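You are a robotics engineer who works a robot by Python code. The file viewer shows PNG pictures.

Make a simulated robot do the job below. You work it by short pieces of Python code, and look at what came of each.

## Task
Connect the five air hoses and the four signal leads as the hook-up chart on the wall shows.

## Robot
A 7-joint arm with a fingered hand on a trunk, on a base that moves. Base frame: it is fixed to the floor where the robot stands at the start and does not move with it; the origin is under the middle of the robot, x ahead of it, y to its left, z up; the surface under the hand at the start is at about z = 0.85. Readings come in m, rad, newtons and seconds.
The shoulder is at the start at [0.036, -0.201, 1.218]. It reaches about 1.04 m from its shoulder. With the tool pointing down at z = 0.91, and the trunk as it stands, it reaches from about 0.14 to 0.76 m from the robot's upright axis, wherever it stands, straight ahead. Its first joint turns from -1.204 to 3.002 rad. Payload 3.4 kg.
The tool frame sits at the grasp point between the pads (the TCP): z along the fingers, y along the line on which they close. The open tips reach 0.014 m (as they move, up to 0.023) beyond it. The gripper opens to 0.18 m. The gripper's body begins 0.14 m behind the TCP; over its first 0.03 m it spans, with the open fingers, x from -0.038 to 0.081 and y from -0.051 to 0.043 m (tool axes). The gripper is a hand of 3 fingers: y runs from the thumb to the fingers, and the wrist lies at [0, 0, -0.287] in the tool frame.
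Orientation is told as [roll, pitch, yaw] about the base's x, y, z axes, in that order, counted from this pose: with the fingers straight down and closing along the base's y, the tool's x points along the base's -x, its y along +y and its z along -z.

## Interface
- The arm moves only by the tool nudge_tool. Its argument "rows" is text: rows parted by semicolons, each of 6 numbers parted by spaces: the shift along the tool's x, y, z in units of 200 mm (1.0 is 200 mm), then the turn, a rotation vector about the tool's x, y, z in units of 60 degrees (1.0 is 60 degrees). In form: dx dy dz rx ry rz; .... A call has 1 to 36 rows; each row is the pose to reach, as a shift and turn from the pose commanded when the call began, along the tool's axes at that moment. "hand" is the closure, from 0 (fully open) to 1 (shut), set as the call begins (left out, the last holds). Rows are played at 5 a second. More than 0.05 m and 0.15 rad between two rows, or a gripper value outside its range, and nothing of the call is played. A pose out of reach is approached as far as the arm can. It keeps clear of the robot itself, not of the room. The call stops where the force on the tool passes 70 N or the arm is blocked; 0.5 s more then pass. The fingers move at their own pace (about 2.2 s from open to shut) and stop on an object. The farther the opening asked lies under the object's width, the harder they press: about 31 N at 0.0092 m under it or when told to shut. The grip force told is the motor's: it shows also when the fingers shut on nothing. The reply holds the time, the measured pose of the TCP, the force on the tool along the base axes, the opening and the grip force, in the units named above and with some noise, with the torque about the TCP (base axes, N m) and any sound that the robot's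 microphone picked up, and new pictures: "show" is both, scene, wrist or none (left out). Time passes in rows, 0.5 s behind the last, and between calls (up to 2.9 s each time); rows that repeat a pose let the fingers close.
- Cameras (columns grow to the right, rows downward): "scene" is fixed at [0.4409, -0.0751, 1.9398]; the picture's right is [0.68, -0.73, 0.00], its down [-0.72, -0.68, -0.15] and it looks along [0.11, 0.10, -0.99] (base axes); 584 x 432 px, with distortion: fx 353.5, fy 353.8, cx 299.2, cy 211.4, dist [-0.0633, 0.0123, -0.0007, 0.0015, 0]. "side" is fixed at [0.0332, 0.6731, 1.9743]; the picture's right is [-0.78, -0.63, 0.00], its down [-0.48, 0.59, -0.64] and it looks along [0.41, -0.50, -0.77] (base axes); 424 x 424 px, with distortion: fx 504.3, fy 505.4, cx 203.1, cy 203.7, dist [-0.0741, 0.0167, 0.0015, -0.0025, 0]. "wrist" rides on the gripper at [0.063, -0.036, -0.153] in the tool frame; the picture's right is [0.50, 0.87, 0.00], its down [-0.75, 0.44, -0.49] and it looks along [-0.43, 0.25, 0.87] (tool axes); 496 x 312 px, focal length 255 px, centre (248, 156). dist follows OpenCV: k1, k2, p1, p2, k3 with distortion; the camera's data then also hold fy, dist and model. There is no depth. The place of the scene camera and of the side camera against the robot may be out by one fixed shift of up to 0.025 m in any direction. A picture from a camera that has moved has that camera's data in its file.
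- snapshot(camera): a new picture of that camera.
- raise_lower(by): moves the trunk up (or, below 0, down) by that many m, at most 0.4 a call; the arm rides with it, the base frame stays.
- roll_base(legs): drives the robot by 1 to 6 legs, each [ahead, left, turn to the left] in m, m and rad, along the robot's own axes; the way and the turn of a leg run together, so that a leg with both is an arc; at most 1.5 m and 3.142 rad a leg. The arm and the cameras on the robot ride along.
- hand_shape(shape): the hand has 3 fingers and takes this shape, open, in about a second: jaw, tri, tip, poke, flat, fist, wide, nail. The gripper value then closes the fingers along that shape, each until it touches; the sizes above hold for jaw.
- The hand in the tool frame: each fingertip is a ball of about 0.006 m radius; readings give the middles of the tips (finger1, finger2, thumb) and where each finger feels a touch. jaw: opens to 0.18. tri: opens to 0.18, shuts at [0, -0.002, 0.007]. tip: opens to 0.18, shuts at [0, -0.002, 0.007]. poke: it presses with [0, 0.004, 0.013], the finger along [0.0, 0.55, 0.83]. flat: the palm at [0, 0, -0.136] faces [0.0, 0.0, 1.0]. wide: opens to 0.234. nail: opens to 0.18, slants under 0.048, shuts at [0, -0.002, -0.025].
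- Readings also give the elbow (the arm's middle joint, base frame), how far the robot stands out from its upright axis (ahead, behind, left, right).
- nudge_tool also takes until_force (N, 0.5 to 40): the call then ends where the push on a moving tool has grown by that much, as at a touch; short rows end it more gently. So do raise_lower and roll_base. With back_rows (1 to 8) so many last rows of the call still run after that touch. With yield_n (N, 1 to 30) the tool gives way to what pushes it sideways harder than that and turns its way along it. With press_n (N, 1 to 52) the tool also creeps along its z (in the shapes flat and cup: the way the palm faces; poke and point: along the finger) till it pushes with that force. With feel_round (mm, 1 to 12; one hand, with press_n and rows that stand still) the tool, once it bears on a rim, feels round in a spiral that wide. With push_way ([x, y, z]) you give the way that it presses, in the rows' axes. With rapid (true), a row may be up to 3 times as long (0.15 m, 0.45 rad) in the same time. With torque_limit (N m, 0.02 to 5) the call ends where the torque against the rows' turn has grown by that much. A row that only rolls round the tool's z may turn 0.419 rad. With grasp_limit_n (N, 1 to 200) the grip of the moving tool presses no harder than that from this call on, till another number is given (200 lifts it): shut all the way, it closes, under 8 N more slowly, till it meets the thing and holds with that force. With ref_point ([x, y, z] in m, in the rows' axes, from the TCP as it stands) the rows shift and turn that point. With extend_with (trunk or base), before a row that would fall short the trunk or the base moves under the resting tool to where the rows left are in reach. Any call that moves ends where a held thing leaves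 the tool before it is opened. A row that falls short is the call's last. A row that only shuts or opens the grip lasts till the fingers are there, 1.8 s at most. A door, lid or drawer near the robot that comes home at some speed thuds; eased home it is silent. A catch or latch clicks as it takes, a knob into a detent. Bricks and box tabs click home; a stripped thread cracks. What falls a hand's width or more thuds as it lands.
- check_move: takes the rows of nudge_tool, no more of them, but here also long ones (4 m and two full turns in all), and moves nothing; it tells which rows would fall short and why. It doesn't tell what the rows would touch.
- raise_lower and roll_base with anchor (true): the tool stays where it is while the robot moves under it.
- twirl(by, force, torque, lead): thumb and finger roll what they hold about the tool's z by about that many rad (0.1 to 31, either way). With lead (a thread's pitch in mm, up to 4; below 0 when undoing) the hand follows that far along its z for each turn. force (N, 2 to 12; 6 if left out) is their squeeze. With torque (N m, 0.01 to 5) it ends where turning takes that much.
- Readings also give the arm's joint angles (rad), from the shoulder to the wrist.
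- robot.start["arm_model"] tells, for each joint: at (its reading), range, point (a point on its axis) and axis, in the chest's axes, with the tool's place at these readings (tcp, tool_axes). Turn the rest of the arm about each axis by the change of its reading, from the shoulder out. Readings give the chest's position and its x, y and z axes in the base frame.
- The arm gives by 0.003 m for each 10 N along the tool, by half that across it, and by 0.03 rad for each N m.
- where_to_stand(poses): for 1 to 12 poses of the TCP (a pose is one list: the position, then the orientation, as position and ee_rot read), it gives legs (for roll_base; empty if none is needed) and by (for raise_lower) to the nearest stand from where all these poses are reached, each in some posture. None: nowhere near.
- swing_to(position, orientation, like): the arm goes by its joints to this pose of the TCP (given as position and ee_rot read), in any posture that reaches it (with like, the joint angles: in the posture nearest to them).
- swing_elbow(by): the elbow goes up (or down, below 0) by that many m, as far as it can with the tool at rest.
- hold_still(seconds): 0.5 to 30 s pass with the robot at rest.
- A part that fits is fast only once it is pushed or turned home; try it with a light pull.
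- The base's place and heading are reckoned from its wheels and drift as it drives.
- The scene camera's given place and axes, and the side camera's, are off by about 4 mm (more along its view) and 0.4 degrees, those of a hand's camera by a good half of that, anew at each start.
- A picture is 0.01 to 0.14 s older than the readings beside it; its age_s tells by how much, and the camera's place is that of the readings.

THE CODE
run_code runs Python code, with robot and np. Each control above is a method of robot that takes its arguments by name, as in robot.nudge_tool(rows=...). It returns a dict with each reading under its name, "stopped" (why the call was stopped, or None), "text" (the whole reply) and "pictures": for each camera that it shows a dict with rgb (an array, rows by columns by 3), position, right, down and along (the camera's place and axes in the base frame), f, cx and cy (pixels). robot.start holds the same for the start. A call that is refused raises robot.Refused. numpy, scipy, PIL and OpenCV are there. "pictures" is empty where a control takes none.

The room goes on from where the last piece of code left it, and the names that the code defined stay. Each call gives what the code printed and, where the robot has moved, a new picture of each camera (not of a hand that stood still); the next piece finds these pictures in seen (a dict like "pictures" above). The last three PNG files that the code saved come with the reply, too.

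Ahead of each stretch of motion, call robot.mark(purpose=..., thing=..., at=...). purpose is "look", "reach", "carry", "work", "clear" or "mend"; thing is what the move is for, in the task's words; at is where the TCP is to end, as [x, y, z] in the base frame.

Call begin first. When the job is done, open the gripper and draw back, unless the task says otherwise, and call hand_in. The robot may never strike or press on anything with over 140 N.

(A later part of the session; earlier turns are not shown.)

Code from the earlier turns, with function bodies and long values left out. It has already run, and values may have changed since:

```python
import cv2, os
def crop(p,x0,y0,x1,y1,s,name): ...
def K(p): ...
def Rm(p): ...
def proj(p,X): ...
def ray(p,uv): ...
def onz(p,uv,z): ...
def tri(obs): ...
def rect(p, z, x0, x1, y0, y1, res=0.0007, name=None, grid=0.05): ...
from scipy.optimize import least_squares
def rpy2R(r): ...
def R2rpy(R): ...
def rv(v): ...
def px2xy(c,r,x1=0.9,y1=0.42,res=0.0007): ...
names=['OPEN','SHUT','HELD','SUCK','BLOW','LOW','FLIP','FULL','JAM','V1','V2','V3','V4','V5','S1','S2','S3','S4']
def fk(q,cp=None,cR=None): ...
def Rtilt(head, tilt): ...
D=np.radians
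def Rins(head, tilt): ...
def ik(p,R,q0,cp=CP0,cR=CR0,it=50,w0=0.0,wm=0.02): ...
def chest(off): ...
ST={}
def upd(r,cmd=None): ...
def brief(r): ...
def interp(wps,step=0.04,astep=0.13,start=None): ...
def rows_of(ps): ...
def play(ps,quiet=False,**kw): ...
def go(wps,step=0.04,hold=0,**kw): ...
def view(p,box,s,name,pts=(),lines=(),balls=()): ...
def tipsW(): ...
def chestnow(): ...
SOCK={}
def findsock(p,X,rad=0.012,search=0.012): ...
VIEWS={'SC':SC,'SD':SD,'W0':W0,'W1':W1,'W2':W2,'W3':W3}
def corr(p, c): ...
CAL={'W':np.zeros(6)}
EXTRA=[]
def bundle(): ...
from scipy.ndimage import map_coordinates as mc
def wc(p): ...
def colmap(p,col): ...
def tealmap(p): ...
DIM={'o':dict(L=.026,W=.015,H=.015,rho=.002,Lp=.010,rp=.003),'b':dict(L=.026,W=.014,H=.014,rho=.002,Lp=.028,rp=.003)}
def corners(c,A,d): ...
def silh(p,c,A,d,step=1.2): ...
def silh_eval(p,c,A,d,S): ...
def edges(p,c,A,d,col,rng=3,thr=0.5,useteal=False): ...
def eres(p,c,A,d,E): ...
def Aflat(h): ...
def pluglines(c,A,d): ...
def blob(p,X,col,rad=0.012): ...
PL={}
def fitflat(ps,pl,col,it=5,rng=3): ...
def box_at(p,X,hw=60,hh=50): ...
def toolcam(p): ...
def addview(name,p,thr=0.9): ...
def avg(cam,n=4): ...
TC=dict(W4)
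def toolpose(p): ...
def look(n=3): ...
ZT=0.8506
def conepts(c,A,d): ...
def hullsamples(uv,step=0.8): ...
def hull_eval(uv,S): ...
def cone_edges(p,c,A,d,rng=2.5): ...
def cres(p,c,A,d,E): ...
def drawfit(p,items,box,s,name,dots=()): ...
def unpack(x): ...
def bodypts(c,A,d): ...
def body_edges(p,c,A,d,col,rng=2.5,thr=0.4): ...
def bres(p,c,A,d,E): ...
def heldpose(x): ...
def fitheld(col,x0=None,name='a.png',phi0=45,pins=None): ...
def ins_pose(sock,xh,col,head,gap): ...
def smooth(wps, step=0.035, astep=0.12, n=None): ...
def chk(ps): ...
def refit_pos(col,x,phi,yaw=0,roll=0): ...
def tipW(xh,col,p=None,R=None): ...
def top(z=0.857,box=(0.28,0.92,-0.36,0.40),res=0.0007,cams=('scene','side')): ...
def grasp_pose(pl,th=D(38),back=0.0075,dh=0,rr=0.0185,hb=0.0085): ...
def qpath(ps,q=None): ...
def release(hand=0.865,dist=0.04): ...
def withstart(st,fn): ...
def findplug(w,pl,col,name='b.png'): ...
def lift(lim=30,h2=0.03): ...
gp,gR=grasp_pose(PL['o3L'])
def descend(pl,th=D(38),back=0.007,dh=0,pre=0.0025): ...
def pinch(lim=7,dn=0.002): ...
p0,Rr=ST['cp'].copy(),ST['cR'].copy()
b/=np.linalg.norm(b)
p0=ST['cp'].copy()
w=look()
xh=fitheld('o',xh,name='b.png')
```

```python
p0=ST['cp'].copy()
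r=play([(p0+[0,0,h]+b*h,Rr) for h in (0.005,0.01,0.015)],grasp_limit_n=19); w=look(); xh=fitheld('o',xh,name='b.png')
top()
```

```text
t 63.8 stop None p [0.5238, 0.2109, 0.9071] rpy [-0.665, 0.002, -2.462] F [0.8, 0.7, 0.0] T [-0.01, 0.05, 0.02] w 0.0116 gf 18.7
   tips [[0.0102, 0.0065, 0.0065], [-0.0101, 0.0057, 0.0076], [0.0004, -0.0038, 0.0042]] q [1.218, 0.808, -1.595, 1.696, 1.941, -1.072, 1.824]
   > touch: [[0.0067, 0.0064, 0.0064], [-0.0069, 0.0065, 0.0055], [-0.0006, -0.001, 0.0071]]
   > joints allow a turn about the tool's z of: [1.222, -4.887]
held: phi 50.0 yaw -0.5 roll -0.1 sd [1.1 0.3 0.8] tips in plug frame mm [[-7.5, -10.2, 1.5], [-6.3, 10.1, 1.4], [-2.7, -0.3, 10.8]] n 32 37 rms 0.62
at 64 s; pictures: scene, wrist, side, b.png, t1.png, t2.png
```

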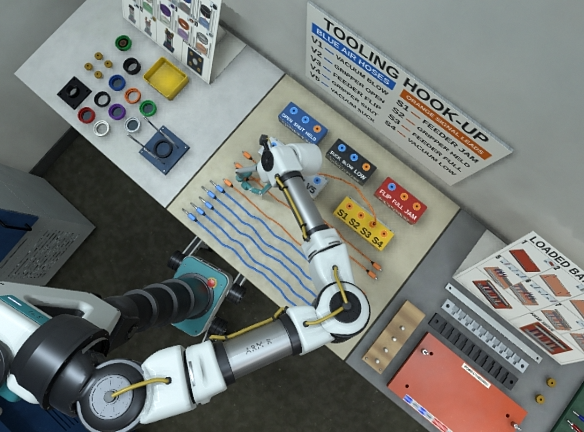

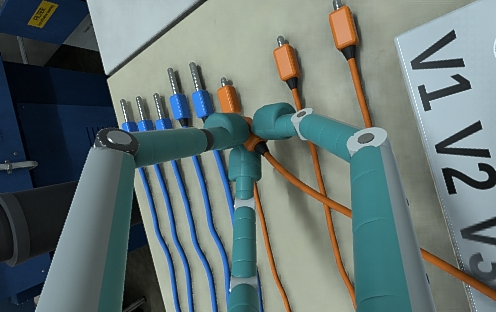

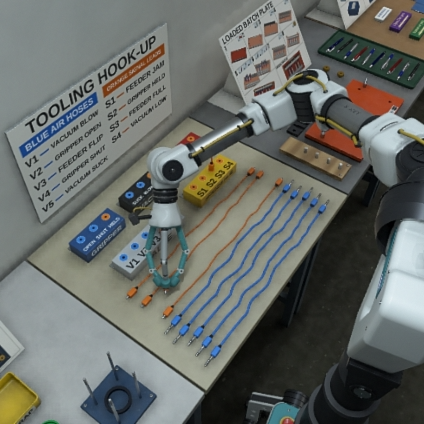

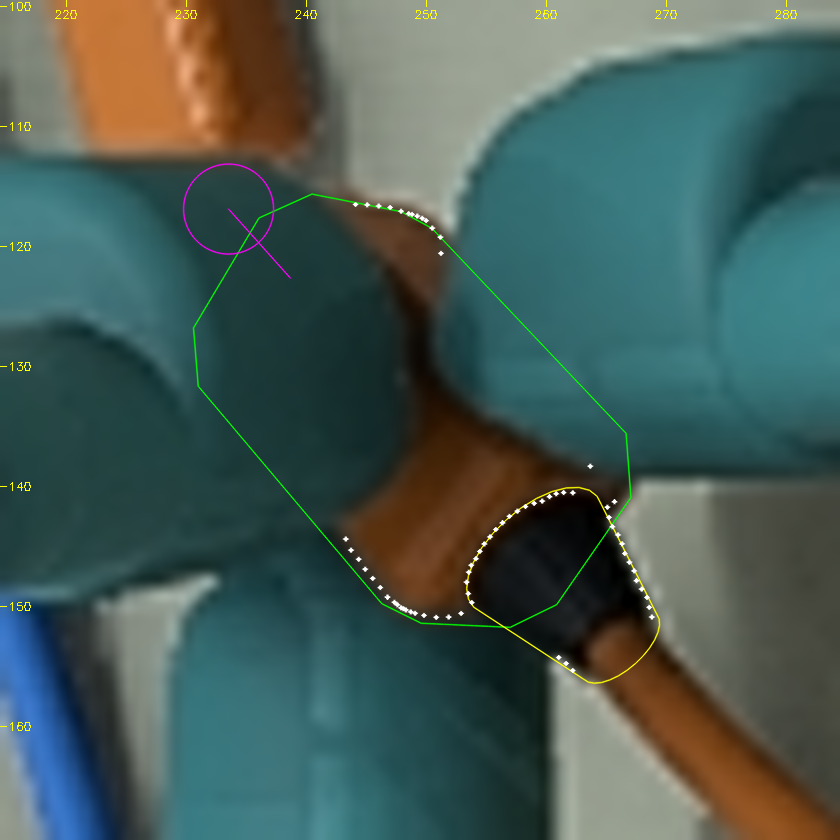

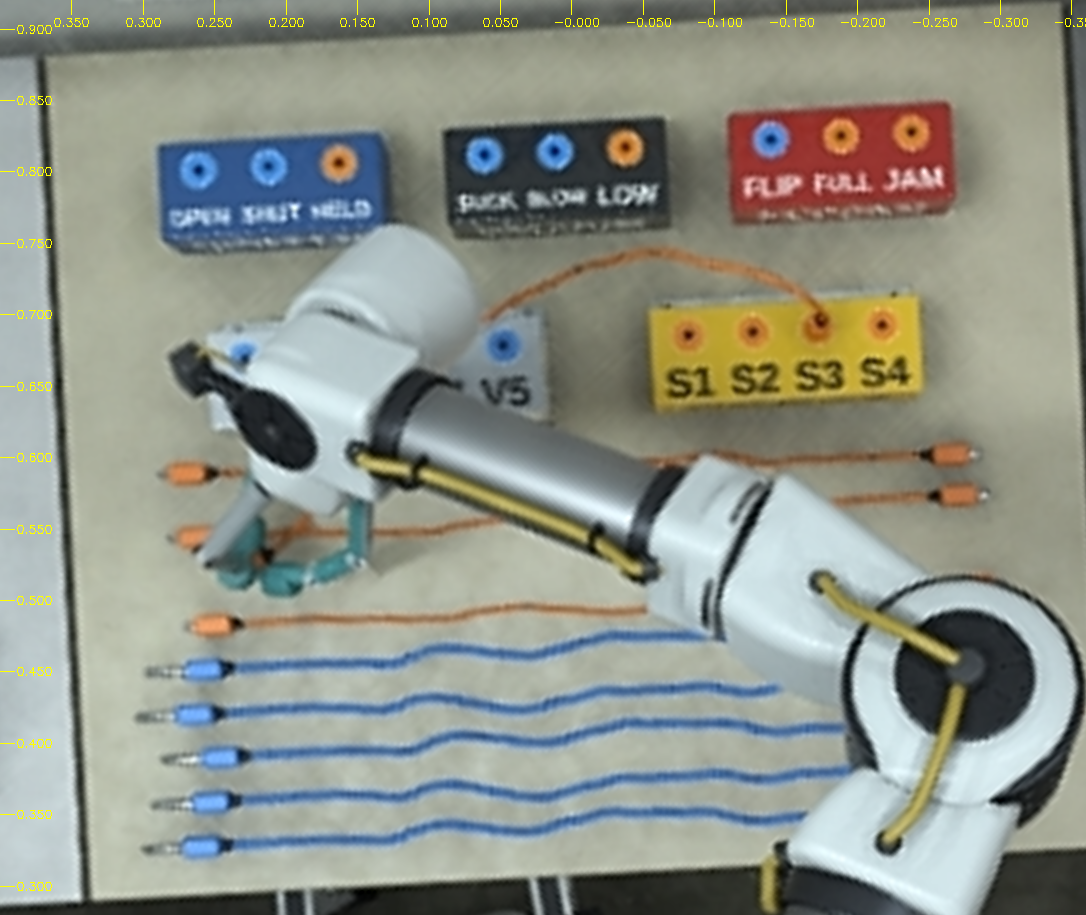

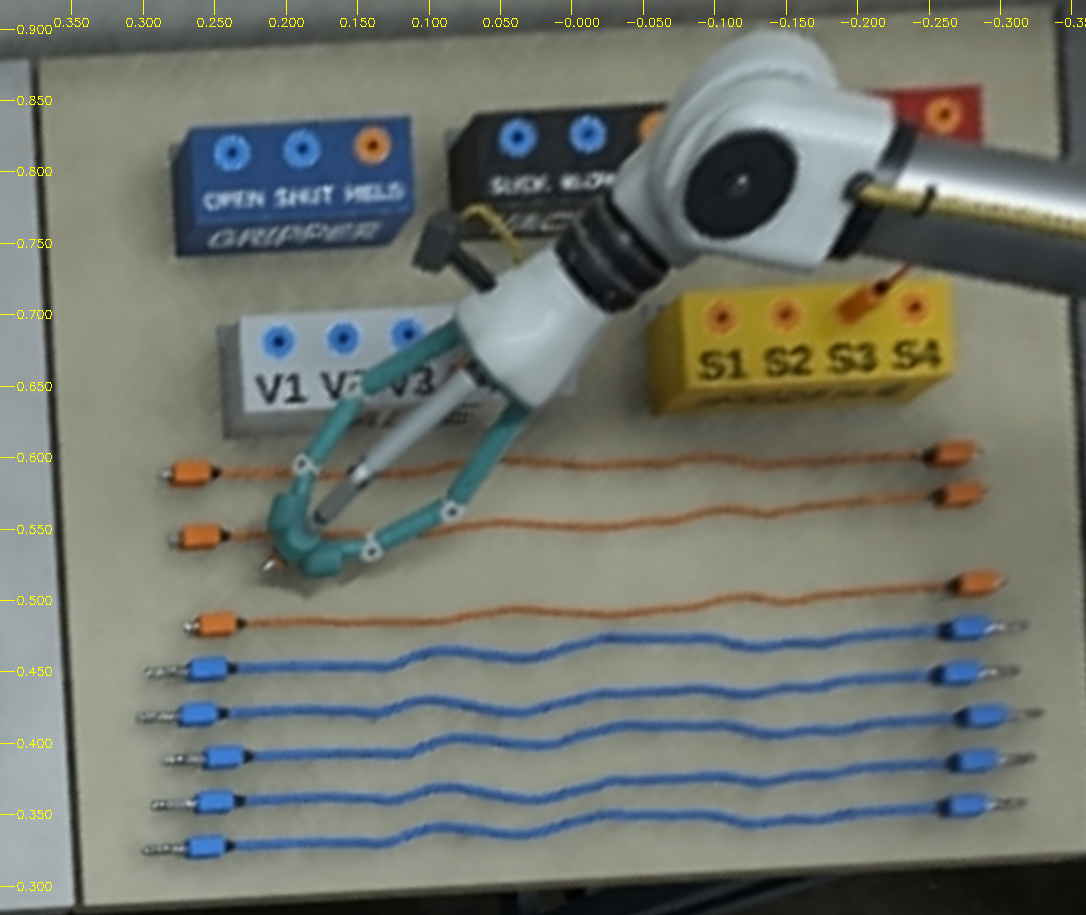

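```python
HEAD=D(20); SK='FULL'
ip,iR=ins_pose(SOCK[SK],xh,'o',HEAD,0.026)
ps=smooth([(ST['cp']+[0.03,-0.06,0.12],ST['cR']),(ip+[-0.05,0.05,0.10],iR),(ip,iR)]); print(len(ps)); chk(ps)
r=play(ps+[ps[-1]]); cmd=(ST['cp'].copy(),ST['cR'].copy())
def hover(SK,col,xh,nm=None):
    w=look(); addview('W%d'%(len(VIEWS)+10),ST['W'])
    x2=fitheld(col,xh,name='a.png'); c,A=heldpose(x2)
    view(w,(130,20,370,220),5,'b.png',pts=[SOCK[n] for n in names if np.dot(SOCK[n]-w['position'],w['along'])>0.08],lines=pluglines(ST['p']+ST['R']@c,ST['R']@A,DIM[col])); return x2
xh2=hover(SK,'o',xh)
```

```text
18
every row is in reach
fingertips at the last pose, as now bent (base frame): [[0.809, -0.177, 0.948], [0.816, -0.195, 0.947], [0.804, -0.189, 0.943]]
t 68.9 stop None p [0.8051, -0.1872, 0.9479] rpy [0.702, -0.012, -1.227] F [0.7, -0.5, -1.1] T [0.01, 0.03, -0.01] w 0.0101 gf 19.1
   tips [[0.0118, 0.0052, 0.0062], [-0.0101, 0.003, 0.0075], [-0.0001, -0.0017, 0.0038]] q [1.192, 1.312, -1.707, 1.604, 1.019, -0.417, 0.562]
   > touch: [[0.007, 0.0051, 0.0063], [-0.0071, 0.0031, 0.007], [-0.0011, 0.0003, 0.0066]]
   > joints allow a turn about the tool's z of: [2.618, -4.014]
W18  FLIP:0.99(2.8,-0.5)
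held: phi 50.7 yaw -0.8 roll 0.2 sd [1.  0.3 0.8] tips in plug frame mm [[-6.1, -11.0, 1.0], [-4.1, 11.0, 1.8], [-3.8, 1.0, 7.8]] n 31 47 rms 0.57
at 69 s; pictures: scene, wrist, side, a.png, b.png
```

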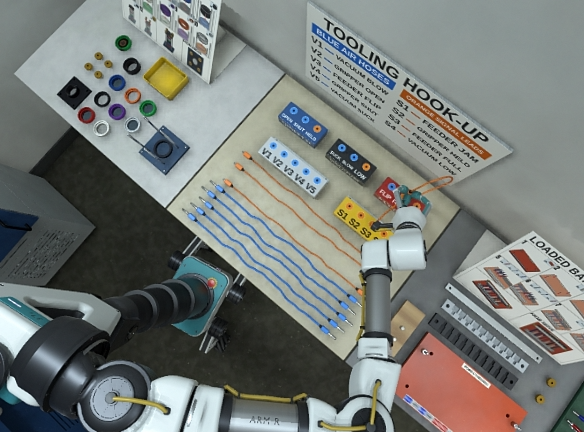

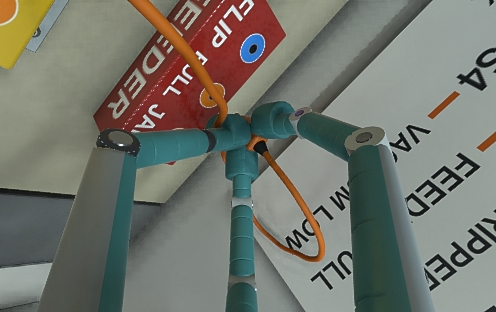

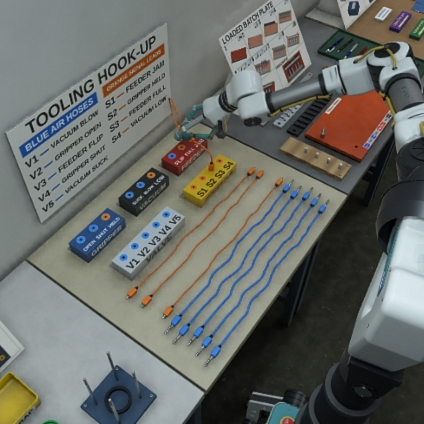

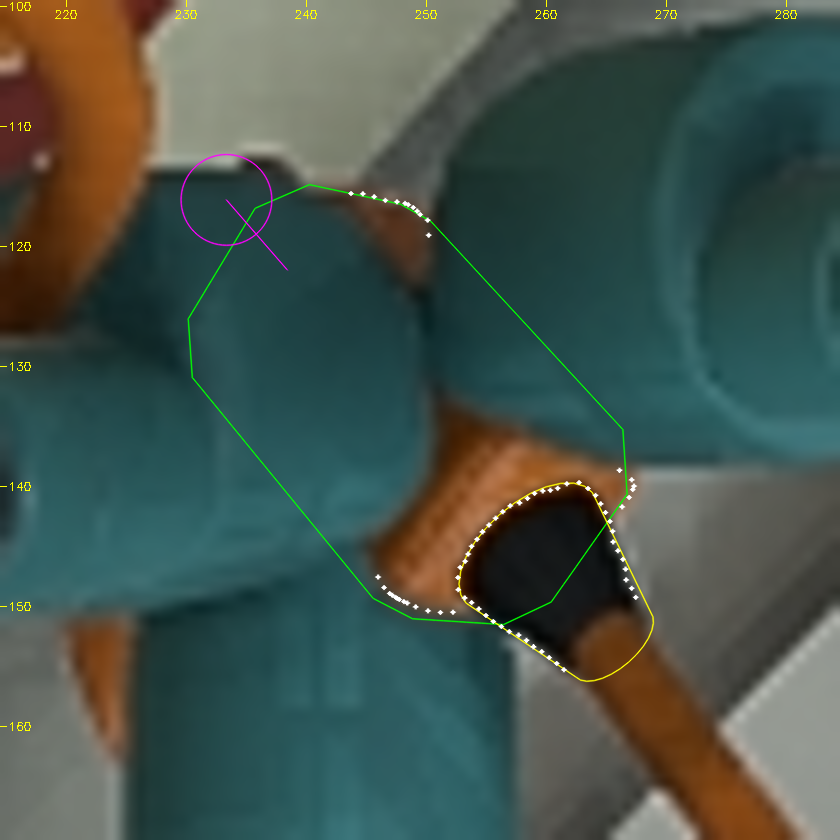

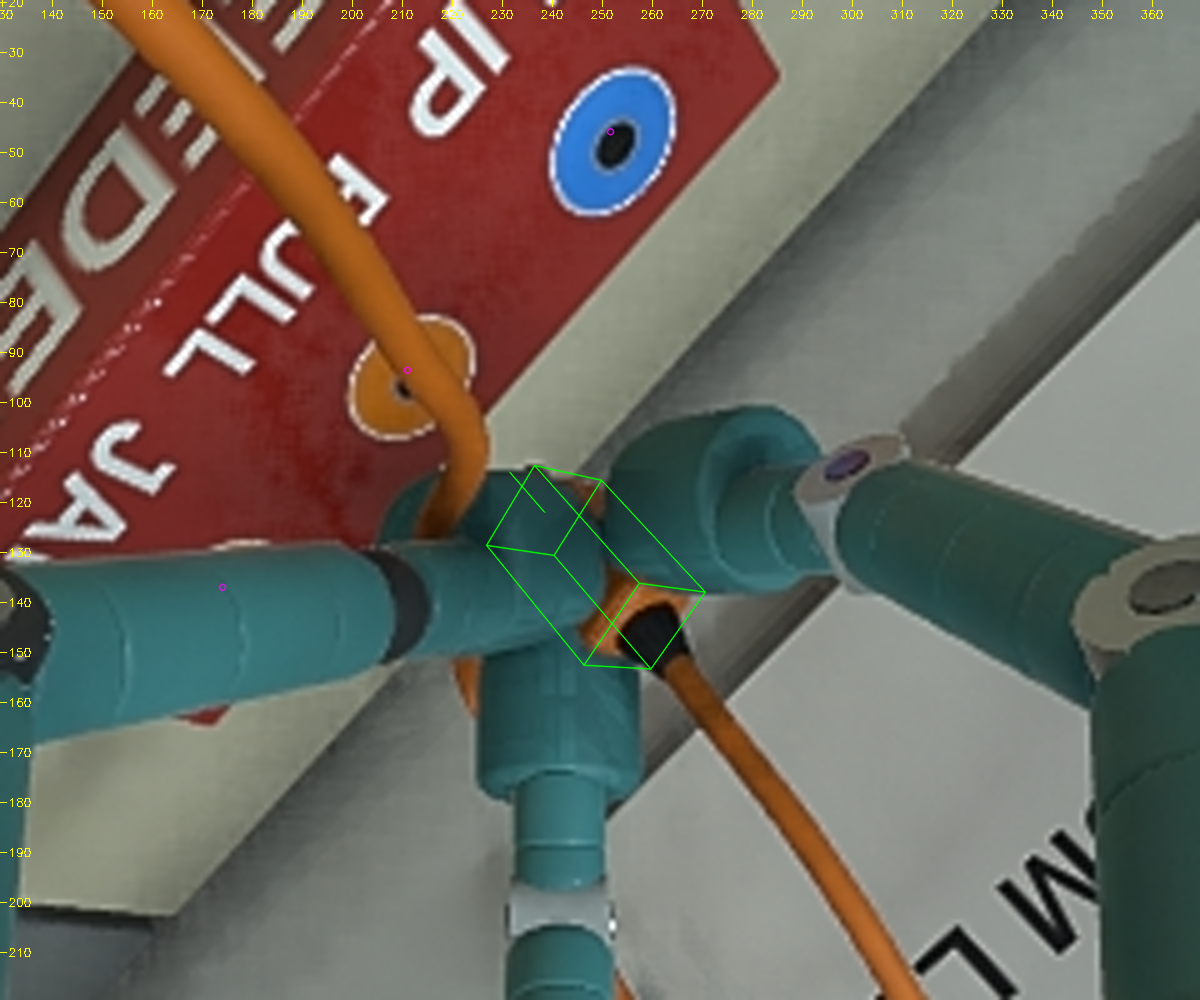

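```python
w=look(8)
im=w['rgb'][100:130,220:260].astype(float); im=(255*(im/255)**0.6).astype(np.uint8)
q=dict(w,rgb=(255*(w['rgb']/255.)**0.6).astype(np.uint8)); view(q,(220,100,260,130),26,'a.png')
np.set_printoptions(linewidth=200); print(w['rgb'][108:120,229:246].mean(2).round().astype(int))
sd=corr(avg('side',8),CAL['SD']); c,A=heldpose(xh2); view(sd,box_at(sd,ST['p'],40,35),13,'c.png',lines=pluglines(ST['p']+ST['R']@c,ST['R']@A,DIM['o']))
sc=corr(avg('scene',8),CAL['SC']); view(sc,box_at(sc,ST['p'],60,45),9,'b.png',lines=pluglines(ST['p']+ST['R']@c,ST['R']@A,DIM['o']))
```

```text
[[147 143 144 145 143 140 138 138 135 133 131 130 130 129 128 127 126]
 [146 142 144 146 142 141 139 138 136 134 132 131 129 127 125 125 123]
 [146 143 143 142 140 139 141 142 138 135 131 130 127 124 124 123 121]
 [147 144 145 144 142 141 146 145 142 138 131 130 127 125 124 122 122]
 [150 148 147 145 145 148 156 163 162 150 134 129 125 123 122 123 122]
 [150 147 145 145 162 149  58  47  51  89 135 132 125 122 121 123 117]
 [ 49  49  49  48  53  53  48  52  49  50  83 143 133 129 128 129  89]
 [ 50  50  49  49  48  49  53  54  54  51  56  92 100 104 101  90  70]
 [ 54  54  54  54  53  53  56  54  54  53  51  50  51  48  46  57  73]
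 [ 55  54  54  54  54  54  54  56  56  55  53  54  53  54  58  53  63]
 [ 53  55  55  55  55  54  55  56  56  56  54  55  54  54  54  56  51]
 [ 52  55  55  54  55  54  56  56  56  56  55  55  55  54  55  50  55]]
at 69 s; pictures: a.png, c.png, b.png
```

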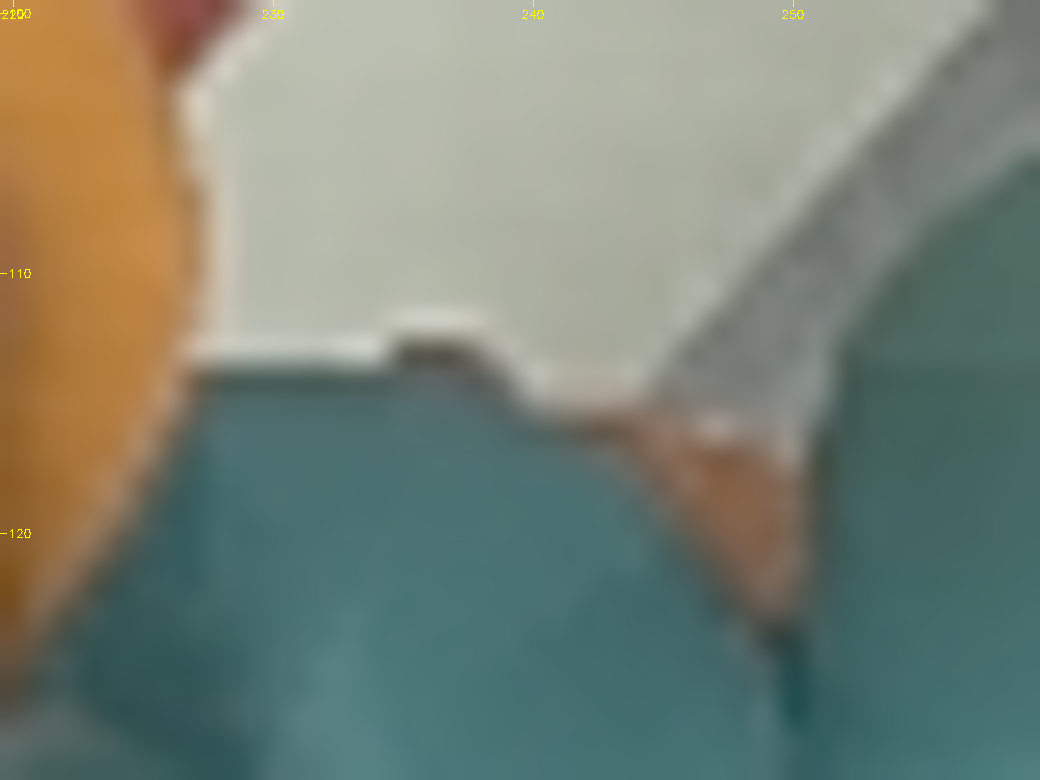

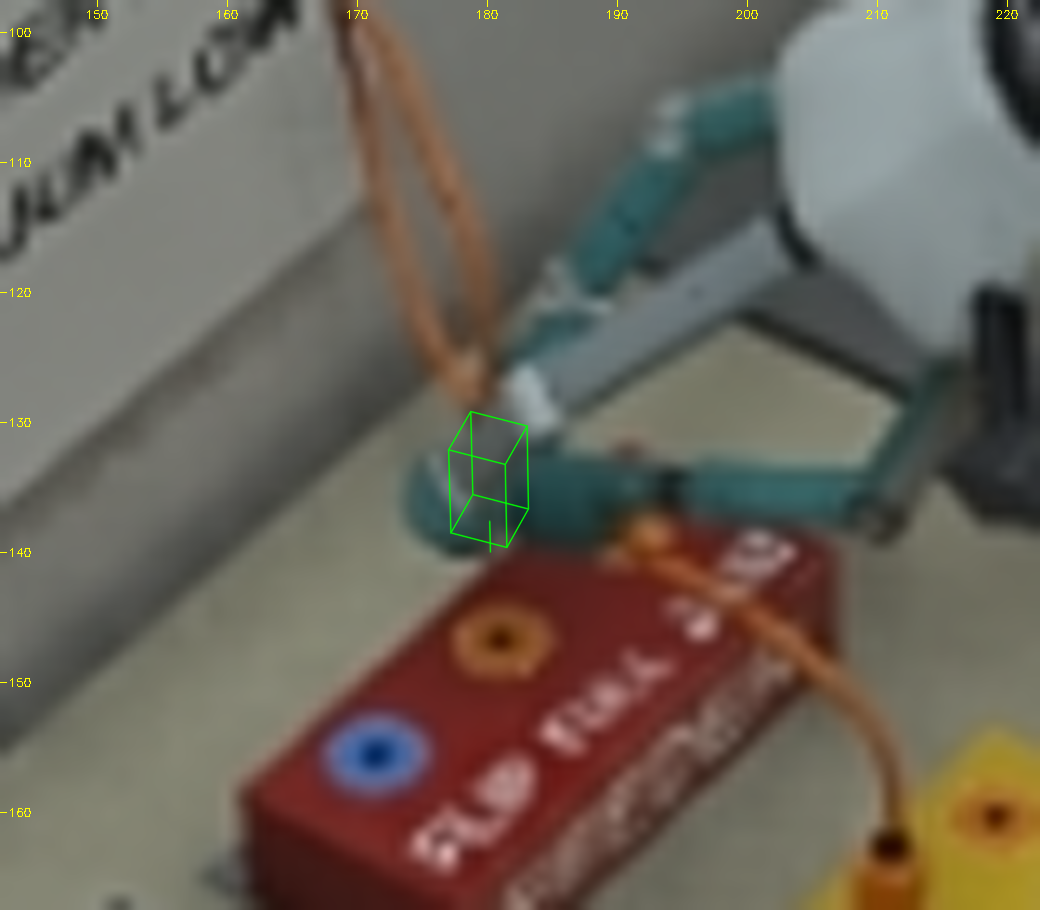

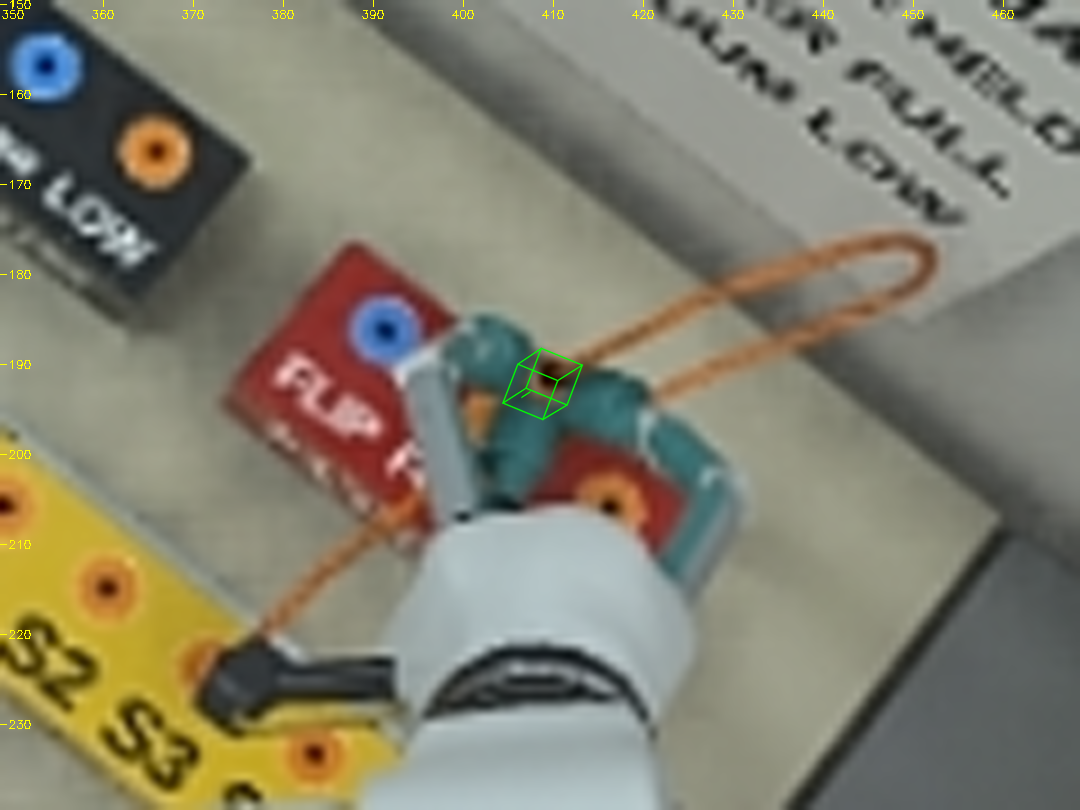

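```python
EXTRA[1:]=[lambda cw,S:(S[:,2]-0.8905)/0.002]
bundle()
def pinobs(uv,sg=0.5):
    return lambda p,c,A,d:(proj(p,c+A[:,0]*(d['L']/2+d['Lp']-d['rp']))-uv)/sg
_be=body_edges
def body_edges(p,c,A,d,col,rng=2.5,thr=0.4):
    S,tg,tl=_be(p,c,A,d,col,rng,thr)
    if len(S):
        dt=cv2.distanceTransform((~tealmap(p)).astype(np.uint8),cv2.DIST_L2,3); tl=tl|(mc(dt,[tg[:,1],tg[:,0]],order=1)<3.0)
    return S,tg,tl
w=look(6)
xa=fitheld('o',xh2,name=None); xh=fitheld('o',xh2,pins=pinobs(np.array([236.3,116.2]),0.25))
for n in ('FLIP','FULL'):
    f=findsock(w,SOCK[n],search=0.005); print(n,f and ((f[2]-SOCK[n])*1e3).round(1),f and f[1])
def ringfit(w,X,R_=0.0118):
    # white rim of the socket ring -> centre in 3D (size gives range)
    im=w['rgb'].min(2).astype(float); an=np.linspace(0,2*np.pi,72,endpoint=False); rs=np.arange(R_-0.004,R_+0.004,0.0001)
    U=np.stack([np.cos(an),np.sin(an),0*an],1); uv=proj(w,X+U[:,None]*rs[None,:,None]); v=mc(im,[uv[...,1],uv[...,0]],order=3,mode='nearest')
    k=v.argmax(1); ok=(k>8)&(k<len(rs)-8)&(v.max(1)-np.maximum(v[:,:8].mean(1),v[:,-8:].mean(1))>25); pts=uv[np.arange(72),k][ok]
    if ok.sum()<15: return None
    Y=np.array([onz(w,u,X[2]) for u in pts]); s=least_squares(lambda c:np.hypot(Y[:,0]-c[0],Y[:,1]-c[1])-c[2],[X[0],X[1],R_],loss='soft_l1',f_scale=0.0003,x_scale=0.001)
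    return s.x,ok.sum()
for v,n in (('W18','FLIP'),('W18','FULL'),('W5','S2'),('W5','S3'),('W4','S4'),('W3','S1'),('W3','S2')):
    o=ringfit(wc(VIEWS[v]),SOCK[n]); print(v,n,o and (((o[0][:2]-SOCK[n][:2])*1e3).round(2),(o[0][2]*1e3).round(2),o[1]))
```

```text
rms 0.29373651007945617 W [ 2.1 -1.6  0.6 -1.6 -0.7 -0.1] sd [0.4 0.4 0.9 1.8 1.8 2. ] sock sd [0.7 0.5 0.5]
  SC [18.4  9.6 -7.2  1.4 -1.6 11.1]
  SD [  6.8 -14.5   9.7  -0.9  -2.4  -1.1]
  W0 [-0.2  1.  -0.8 -0.8  0.2  3.3]
  W1 [ 0.1  0.  -0.   0.2  0.   0.2]
  W2 [ 0.   0.1 -0.1 -0.5  0.2 -0.8]
  W3 [-0.5  0.2  0.1 -0.6 -0.9  0.4]
  W4 [ 0.2 -0.2  0.1  0.4  0.3 -0.1]
  W5 [ 0.2  0.4  0.2 -0.6  0.2  0.3]
  W18 [-0.3 -0.7 -0.3  0.9 -0.4 -0.2]
{'OPEN': [0.7915, 0.251, 0.8908], 'SHUT': [0.7939, 0.2032, 0.8908], 'HELD': [0.7964, 0.1554, 0.8908], 'SUCK': [0.8019, 0.0566, 0.8904], 'BLOW': [0.8044, 0.0087, 0.8904], 'LOW': [0.8069, -0.0392, 0.8904], 'FLIP': [0.8121, -0.1381, 0.8905], 'FULL': [0.8147, -0.1859, 0.8905], 'JAM': [0.8172, -0.2338, 0.8905], 'V1': [0.6629, 0.2192, 0.8905], 'V2': [0.6652, 0.1753, 0.8905], 'V3': [0.6676, 0.1314, 0.8905], 'V4': [0.67, 0.0875, 0.8905], 'V5': [0.6723, 0.0437, 0.8905], 'S1': [0.679, -0.082, 0.8905], 'S2': [0.6813, -0.1259, 0.8905], 'S3': [0.6836, -0.1698, 0.8905], 'S4': [0.686, -0.2137, 0.8905]}
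held: phi 52.2 yaw -1.1 roll 0.1 sd [1.3 0.4 0.9] tips in plug frame mm [[-6.2, -11.0, 1.3], [-4.2, 11.0, 2.2], [-4.1, 1.0, 8.2]] n 33 47 rms 0.36
held: phi 54.7 yaw -1.5 roll 0.0 sd [0.5 0.3 0.8] tips in plug frame mm [[-6.3, -11.0, 1.8], [-4.5, 11.0, 2.8], [-4.6, 0.9, 8.8]] n 31 46 rms 0.44
FLIP [ 1.4 -0.3  0. ] 0.9833546
FULL [ 1.7 -2.7  0. ] 0.55304635
W18 FLIP (array([ 0.95, -0.45]), np.float64(11.18), np.int64(72))
W18 FULL (array([ 0.95, -0.29]), np.float64(11.13), np.int64(57))
W5 S2 (array([-1.14,  0.07]), np.float64(11.24), np.int64(72))
W5 S3 (array([-1.19,  0.23]), np.float64(11.22), np.int64(72))
W4 S4 (array([0.08, 0.08]), np.float64(11.29), np.int64(72))
W3 S1 (array([-1.31,  0.33]), np.float64(11.22), np.int64(72))
W3 S2 (array([-1.28,  0.28]), np.float64(11.3), np.int64(72))
at 69 s; pictures: a.png
```

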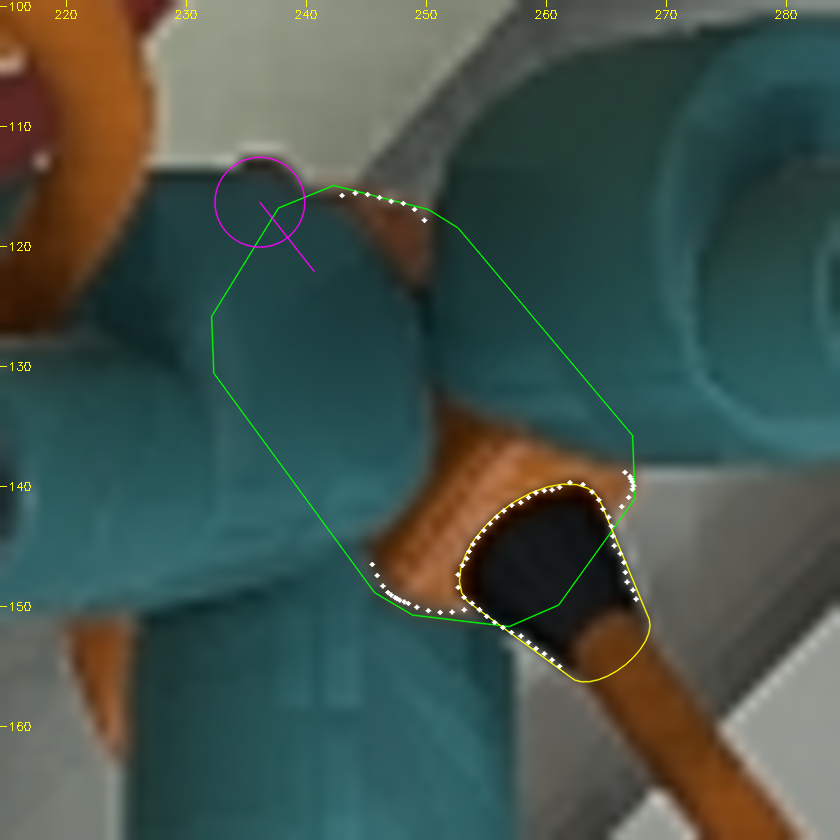

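```python
RR=0.01122
def localsock(w,SK,verbose=True):
    offs=[];wt=[]
    for n in names:
        if np.linalg.norm(SOCK[n]-SOCK[SK])>0.1 or n in USED: continue
        uv=proj(w,SOCK[n])
        if not(5<uv[0]<490 and 5<uv[1]<306): continue
        o=ringfit(w,SOCK[n])
        if o is None or abs(o[0][2]/RR-1)>0.025 or o[1]<25: continue
        Y=np.r_[o[0][:2],SOCK[n][2]]; k=1+0.6*(RR/o[0][2]-1)*min(1,o[1]/60); Y=w['position']+(Y-w['position'])*k
        offs.append(Y-SOCK[n]); wt.append(o[1]**2*(2 if n==SK else 1))
        if verbose: print('  ring',n,((Y-SOCK[n])*1e3).round(1),round(o[0][2]*1e3,2),o[1])
    return SOCK[SK]+(np.average(offs,0,wt) if offs else 0)
USED={'S3'}
def fixmid(xh,k=0.5):
    # slide the estimate along the camera ray so that the mid-plane uses only part of the noisy fingertip offset
    T=np.array(ST['r']['fingertips']); m=(T[0,0]+T[1,0])/2; cam=corr(TC,CAL['W'])['position']; d=xh[:3]-cam
    x=xh.copy(); x[:3]+=d*(-(1-k)*m/d[0]); return x
def insert(SK,col,xh,head,uf=10,extra=0.008):
    w=wc(ST['W']); S=localsock(w,SK); ST['S']=S; Lp=DIM[col]['Lp']; print('tip-S at hover',((tipW(xh,col)-S)*1e3).round(1))
    robot.mark(purpose='work',thing=('orange signal lead' if col=='o' else 'blue air hose')+': push plug into '+SK,at=ins_pose(S,xh,col,head,-Lp)[0].tolist())
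    r=go([ins_pose(S,xh,col,head,0.007)+(0.012,),ins_pose(S,xh,col,head,-Lp-extra)+(0.003,)],until_force=uf)
    return status(SK,col,xh)
def status(SK,col,xh):
    w=look(); S2=localsock(w,SK,False); print('tip-S',((tipW(xh,col)-ST['S'])*1e3).round(1),'by this view',((tipW(xh,col)-S2)*1e3).round(1))
    c,A=heldpose(xh); view(w,(170,60,330,190),7,'b.png',pts=[S2],lines=pluglines(ST['p']+ST['R']@c,ST['R']@A,DIM[col])); return w
xh=fixmid(xh); w=insert('FULL','o',xh,HEAD)
```

```text
ring FLIP [ 1.3 -0.4 -0.4] 11.17 72
  ring FULL [ 1.7 -0.4 -0.7] 11.13 57
tip-S at hover [ 1.8  3.1 28.8]
t 72.0 stop stopped in row 11: the force on the tool changed by as much as was asked; the commanded pose now lies on the row's line, as far along as the tool got p [0.8072, -0.1896, 0.9154] rpy [0.618, -0.027, -1.219] F [-2.5, 0.4, 2.7] T [0.0, -0.01, 0.0] w 0.0105 gf 18.8
   tips [[0.0096, 0.0057, 0.0065], [-0.0101, 0.003, 0.0075], [0.0005, -0.0019, 0.0028]] q [1.194, 1.243, -1.723, 1.52, 1.131, -0.475, 0.456]
   > touch: [[0.0063, 0.0054, 0.0067], [-0.0067, 0.0028, 0.0058], [-0.0005, -0.0001, 0.0082]]
   > joints allow a turn about the tool's z of: [2.618, -3.84]
   > stopped in row 11: the force on the tool changed by as much as was asked; the commanded pose now lies on the row's line, as far along as the tool got
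tip-S [-1.3 -0.6 -5.9] by this view [-0.1 -0.2 -5.5]
at 72 s; pictures: scene, wrist, side, b.png
```

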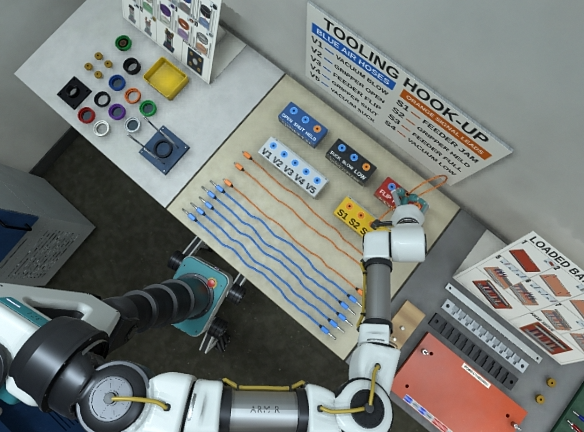

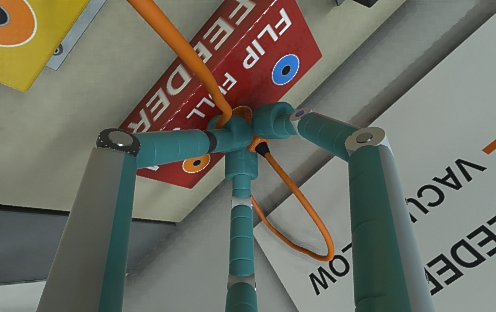

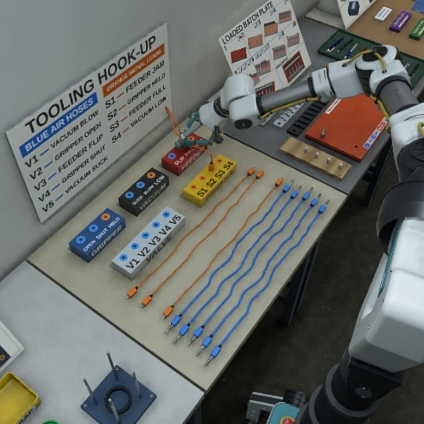

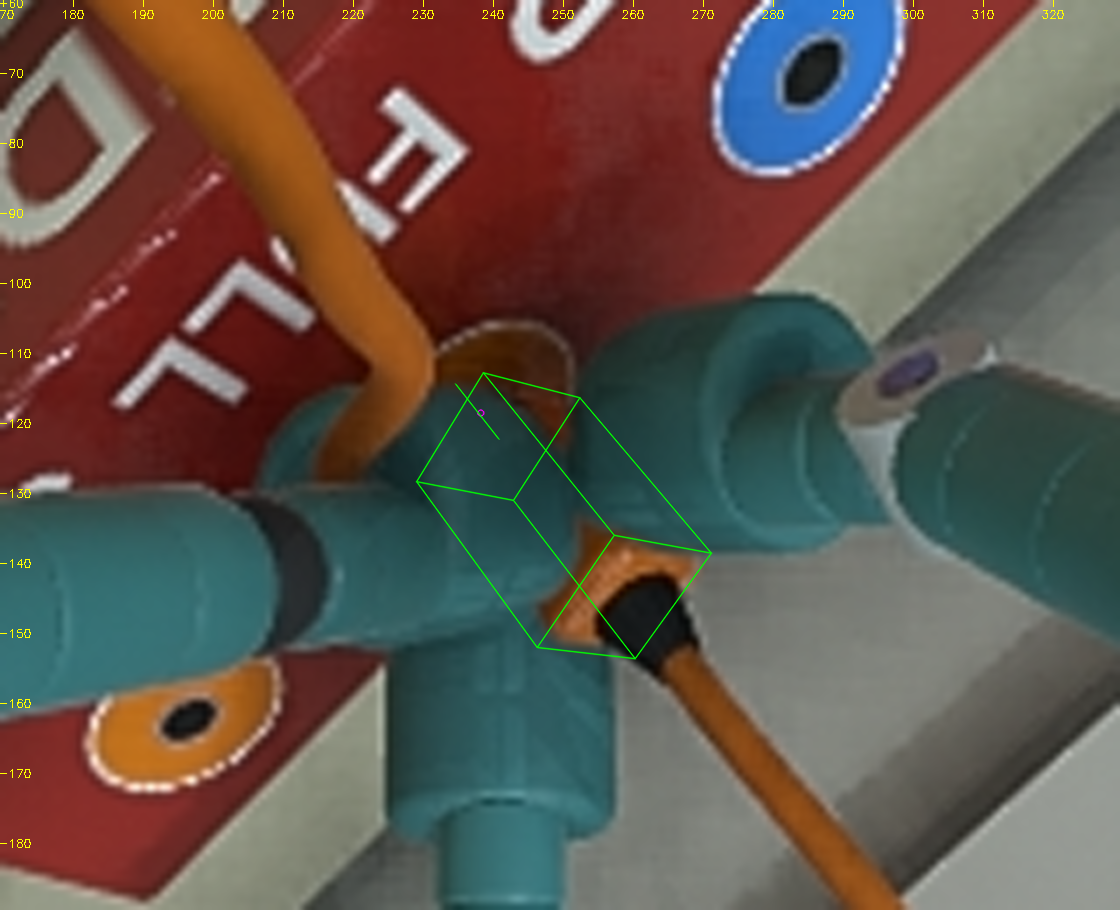

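```python
def press(d=0.012,uf=17,step=0.0015,side=0.0003):
    p0,Rr=ST['cp'].copy(),ST['cR'].copy(); F=np.array(ST['r']['force']); d_=np.clip(np.r_[F[:2],0]*side,-0.0015,0.0015)
    return go([(p0+d_+[0,0,-step],Rr),(p0+d_+[0,0,-d],Rr,step)],until_force=uf)
r=press(); w=status('FULL','o',xh)
```

```text
t 73.9 stop None p [0.8034, -0.1906, 0.9098] rpy [0.617, -0.029, -1.22] F [-3.7, -0.1, 11.9] T [0.0, -0.07, 0.0] w 0.0106 gf 18.8
   tips [[0.0097, 0.0056, 0.0067], [-0.0101, 0.003, 0.0075], [-0.0007, 0.0, 0.0011]] q [1.18, 1.234, -1.721, 1.506, 1.127, -0.464, 0.456]
   > touch: [[0.0065, 0.005, 0.0071], [-0.007, 0.0028, 0.0063], [-0.0009, 0.0016, 0.0056]]
   > joints allow a turn about the tool's z of: [2.618, -3.84]
   > heard: snap
tip-S [ -2.5   0.4 -10.8] by this view [ -1.8  -0.6 -10.9]
at 74 s; pictures: scene, wrist, side, b.png
```

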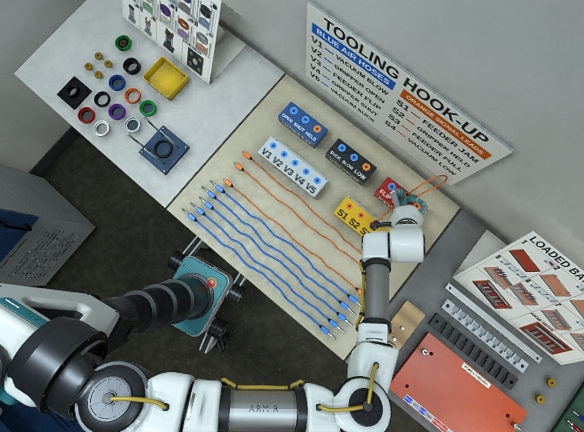

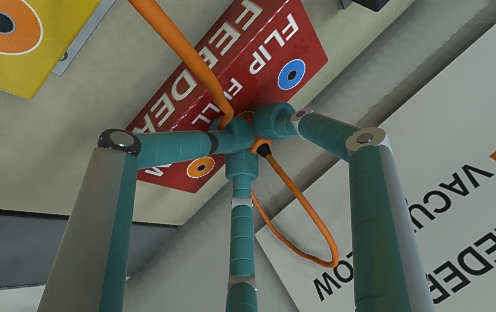

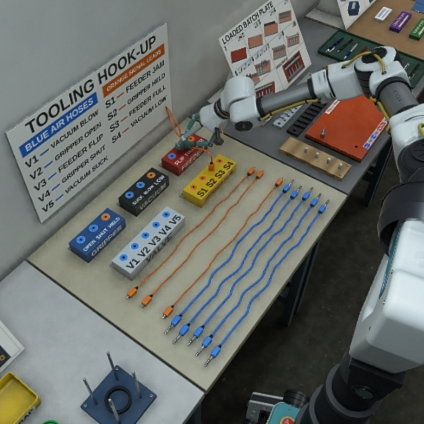

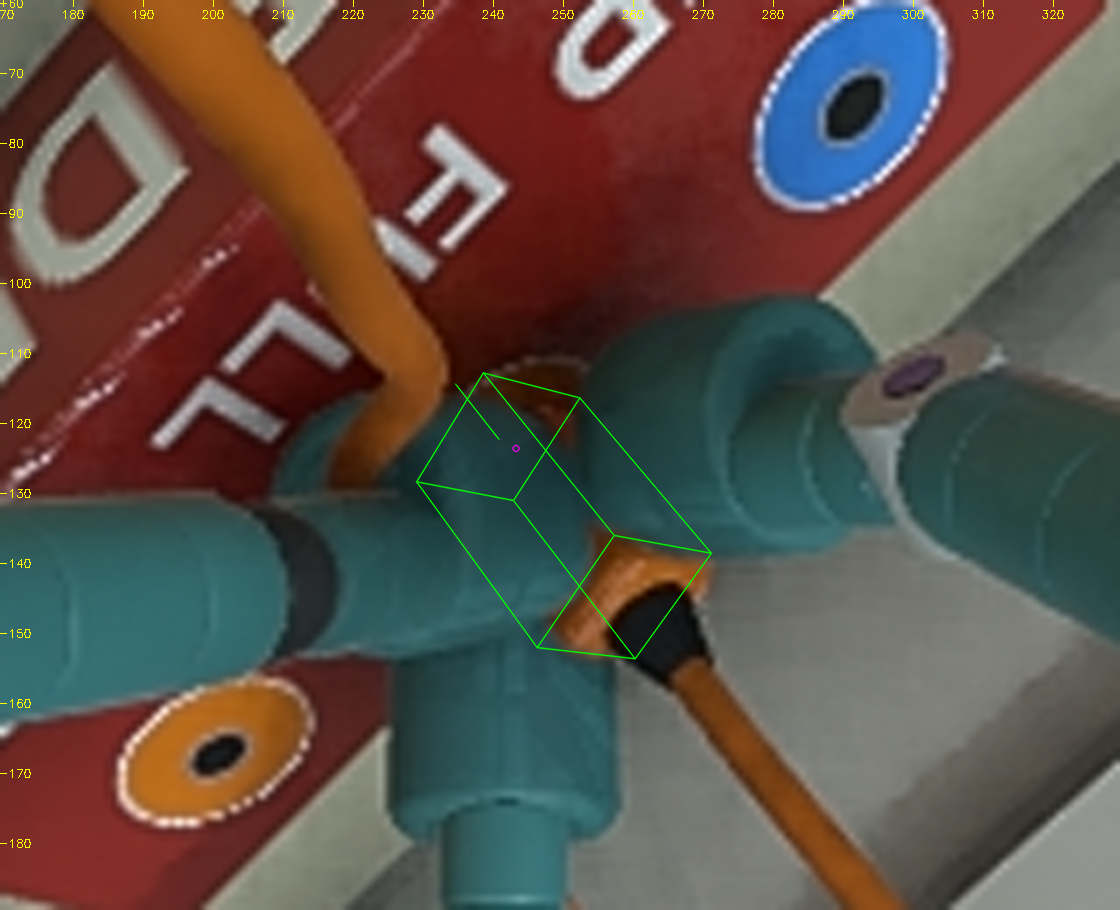

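```python
def pull(target=-3.0):
    p0,Rr=ST['cp'].copy(),ST['cR'].copy(); F=ST['r']['force'][2]; up=(F-target)*0.00066
    r=go([(p0+[0,0,up],Rr,0.004)],hold=1); look(); return r
r=pull(); print(((tipW(xh,'o')-ST['S'])*1e3).round(1))
def clear(SK,thing,hand=0.865):
    robot.mark(purpose='clear',thing=thing+' in '+SK,at=(ST['cp']-ST['cR'][:,2]*0.04).tolist())
    r=play(release(),hand=hand,grasp_limit_n=12,quiet=True); print('release',r['stopped'],r['force'],r['width'],[l for l in r['text'].split('\n') if 'heard' in l or 'touch' in l]); USED.add(SK)
    w=look(); view(w,(150,40,350,200),6,'a.png')
if r['force'][2]<-1: clear('FULL','orange signal lead 3')
```

```text
t 74.9 stop None p [0.8031, -0.1901, 0.9113] rpy [0.608, -0.025, -1.215] F [0.8, 0.7, -1.1] T [0.02, 0.01, 0.02] w 0.0106 gf 19.1
   tips [[0.0115, 0.0052, 0.0064], [-0.0102, 0.0019, 0.0071], [-0.0007, 0.0, 0.0011]] q [1.185, 1.243, -1.716, 1.522, 1.129, -0.482, 0.456]
   > touch: [[0.0068, 0.0038, 0.0072], [-0.0063, 0.0024, 0.006], [-0.0012, 0.0021, 0.0053]]
   > joints allow a turn about the tool's z of: [2.618, -3.84]
[-3.1 -0.2 -9.8]
release None [0.4, -0.2, 0.7] 0.0242 []
at 77 s; pictures: scene, wrist, side, a.png
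```

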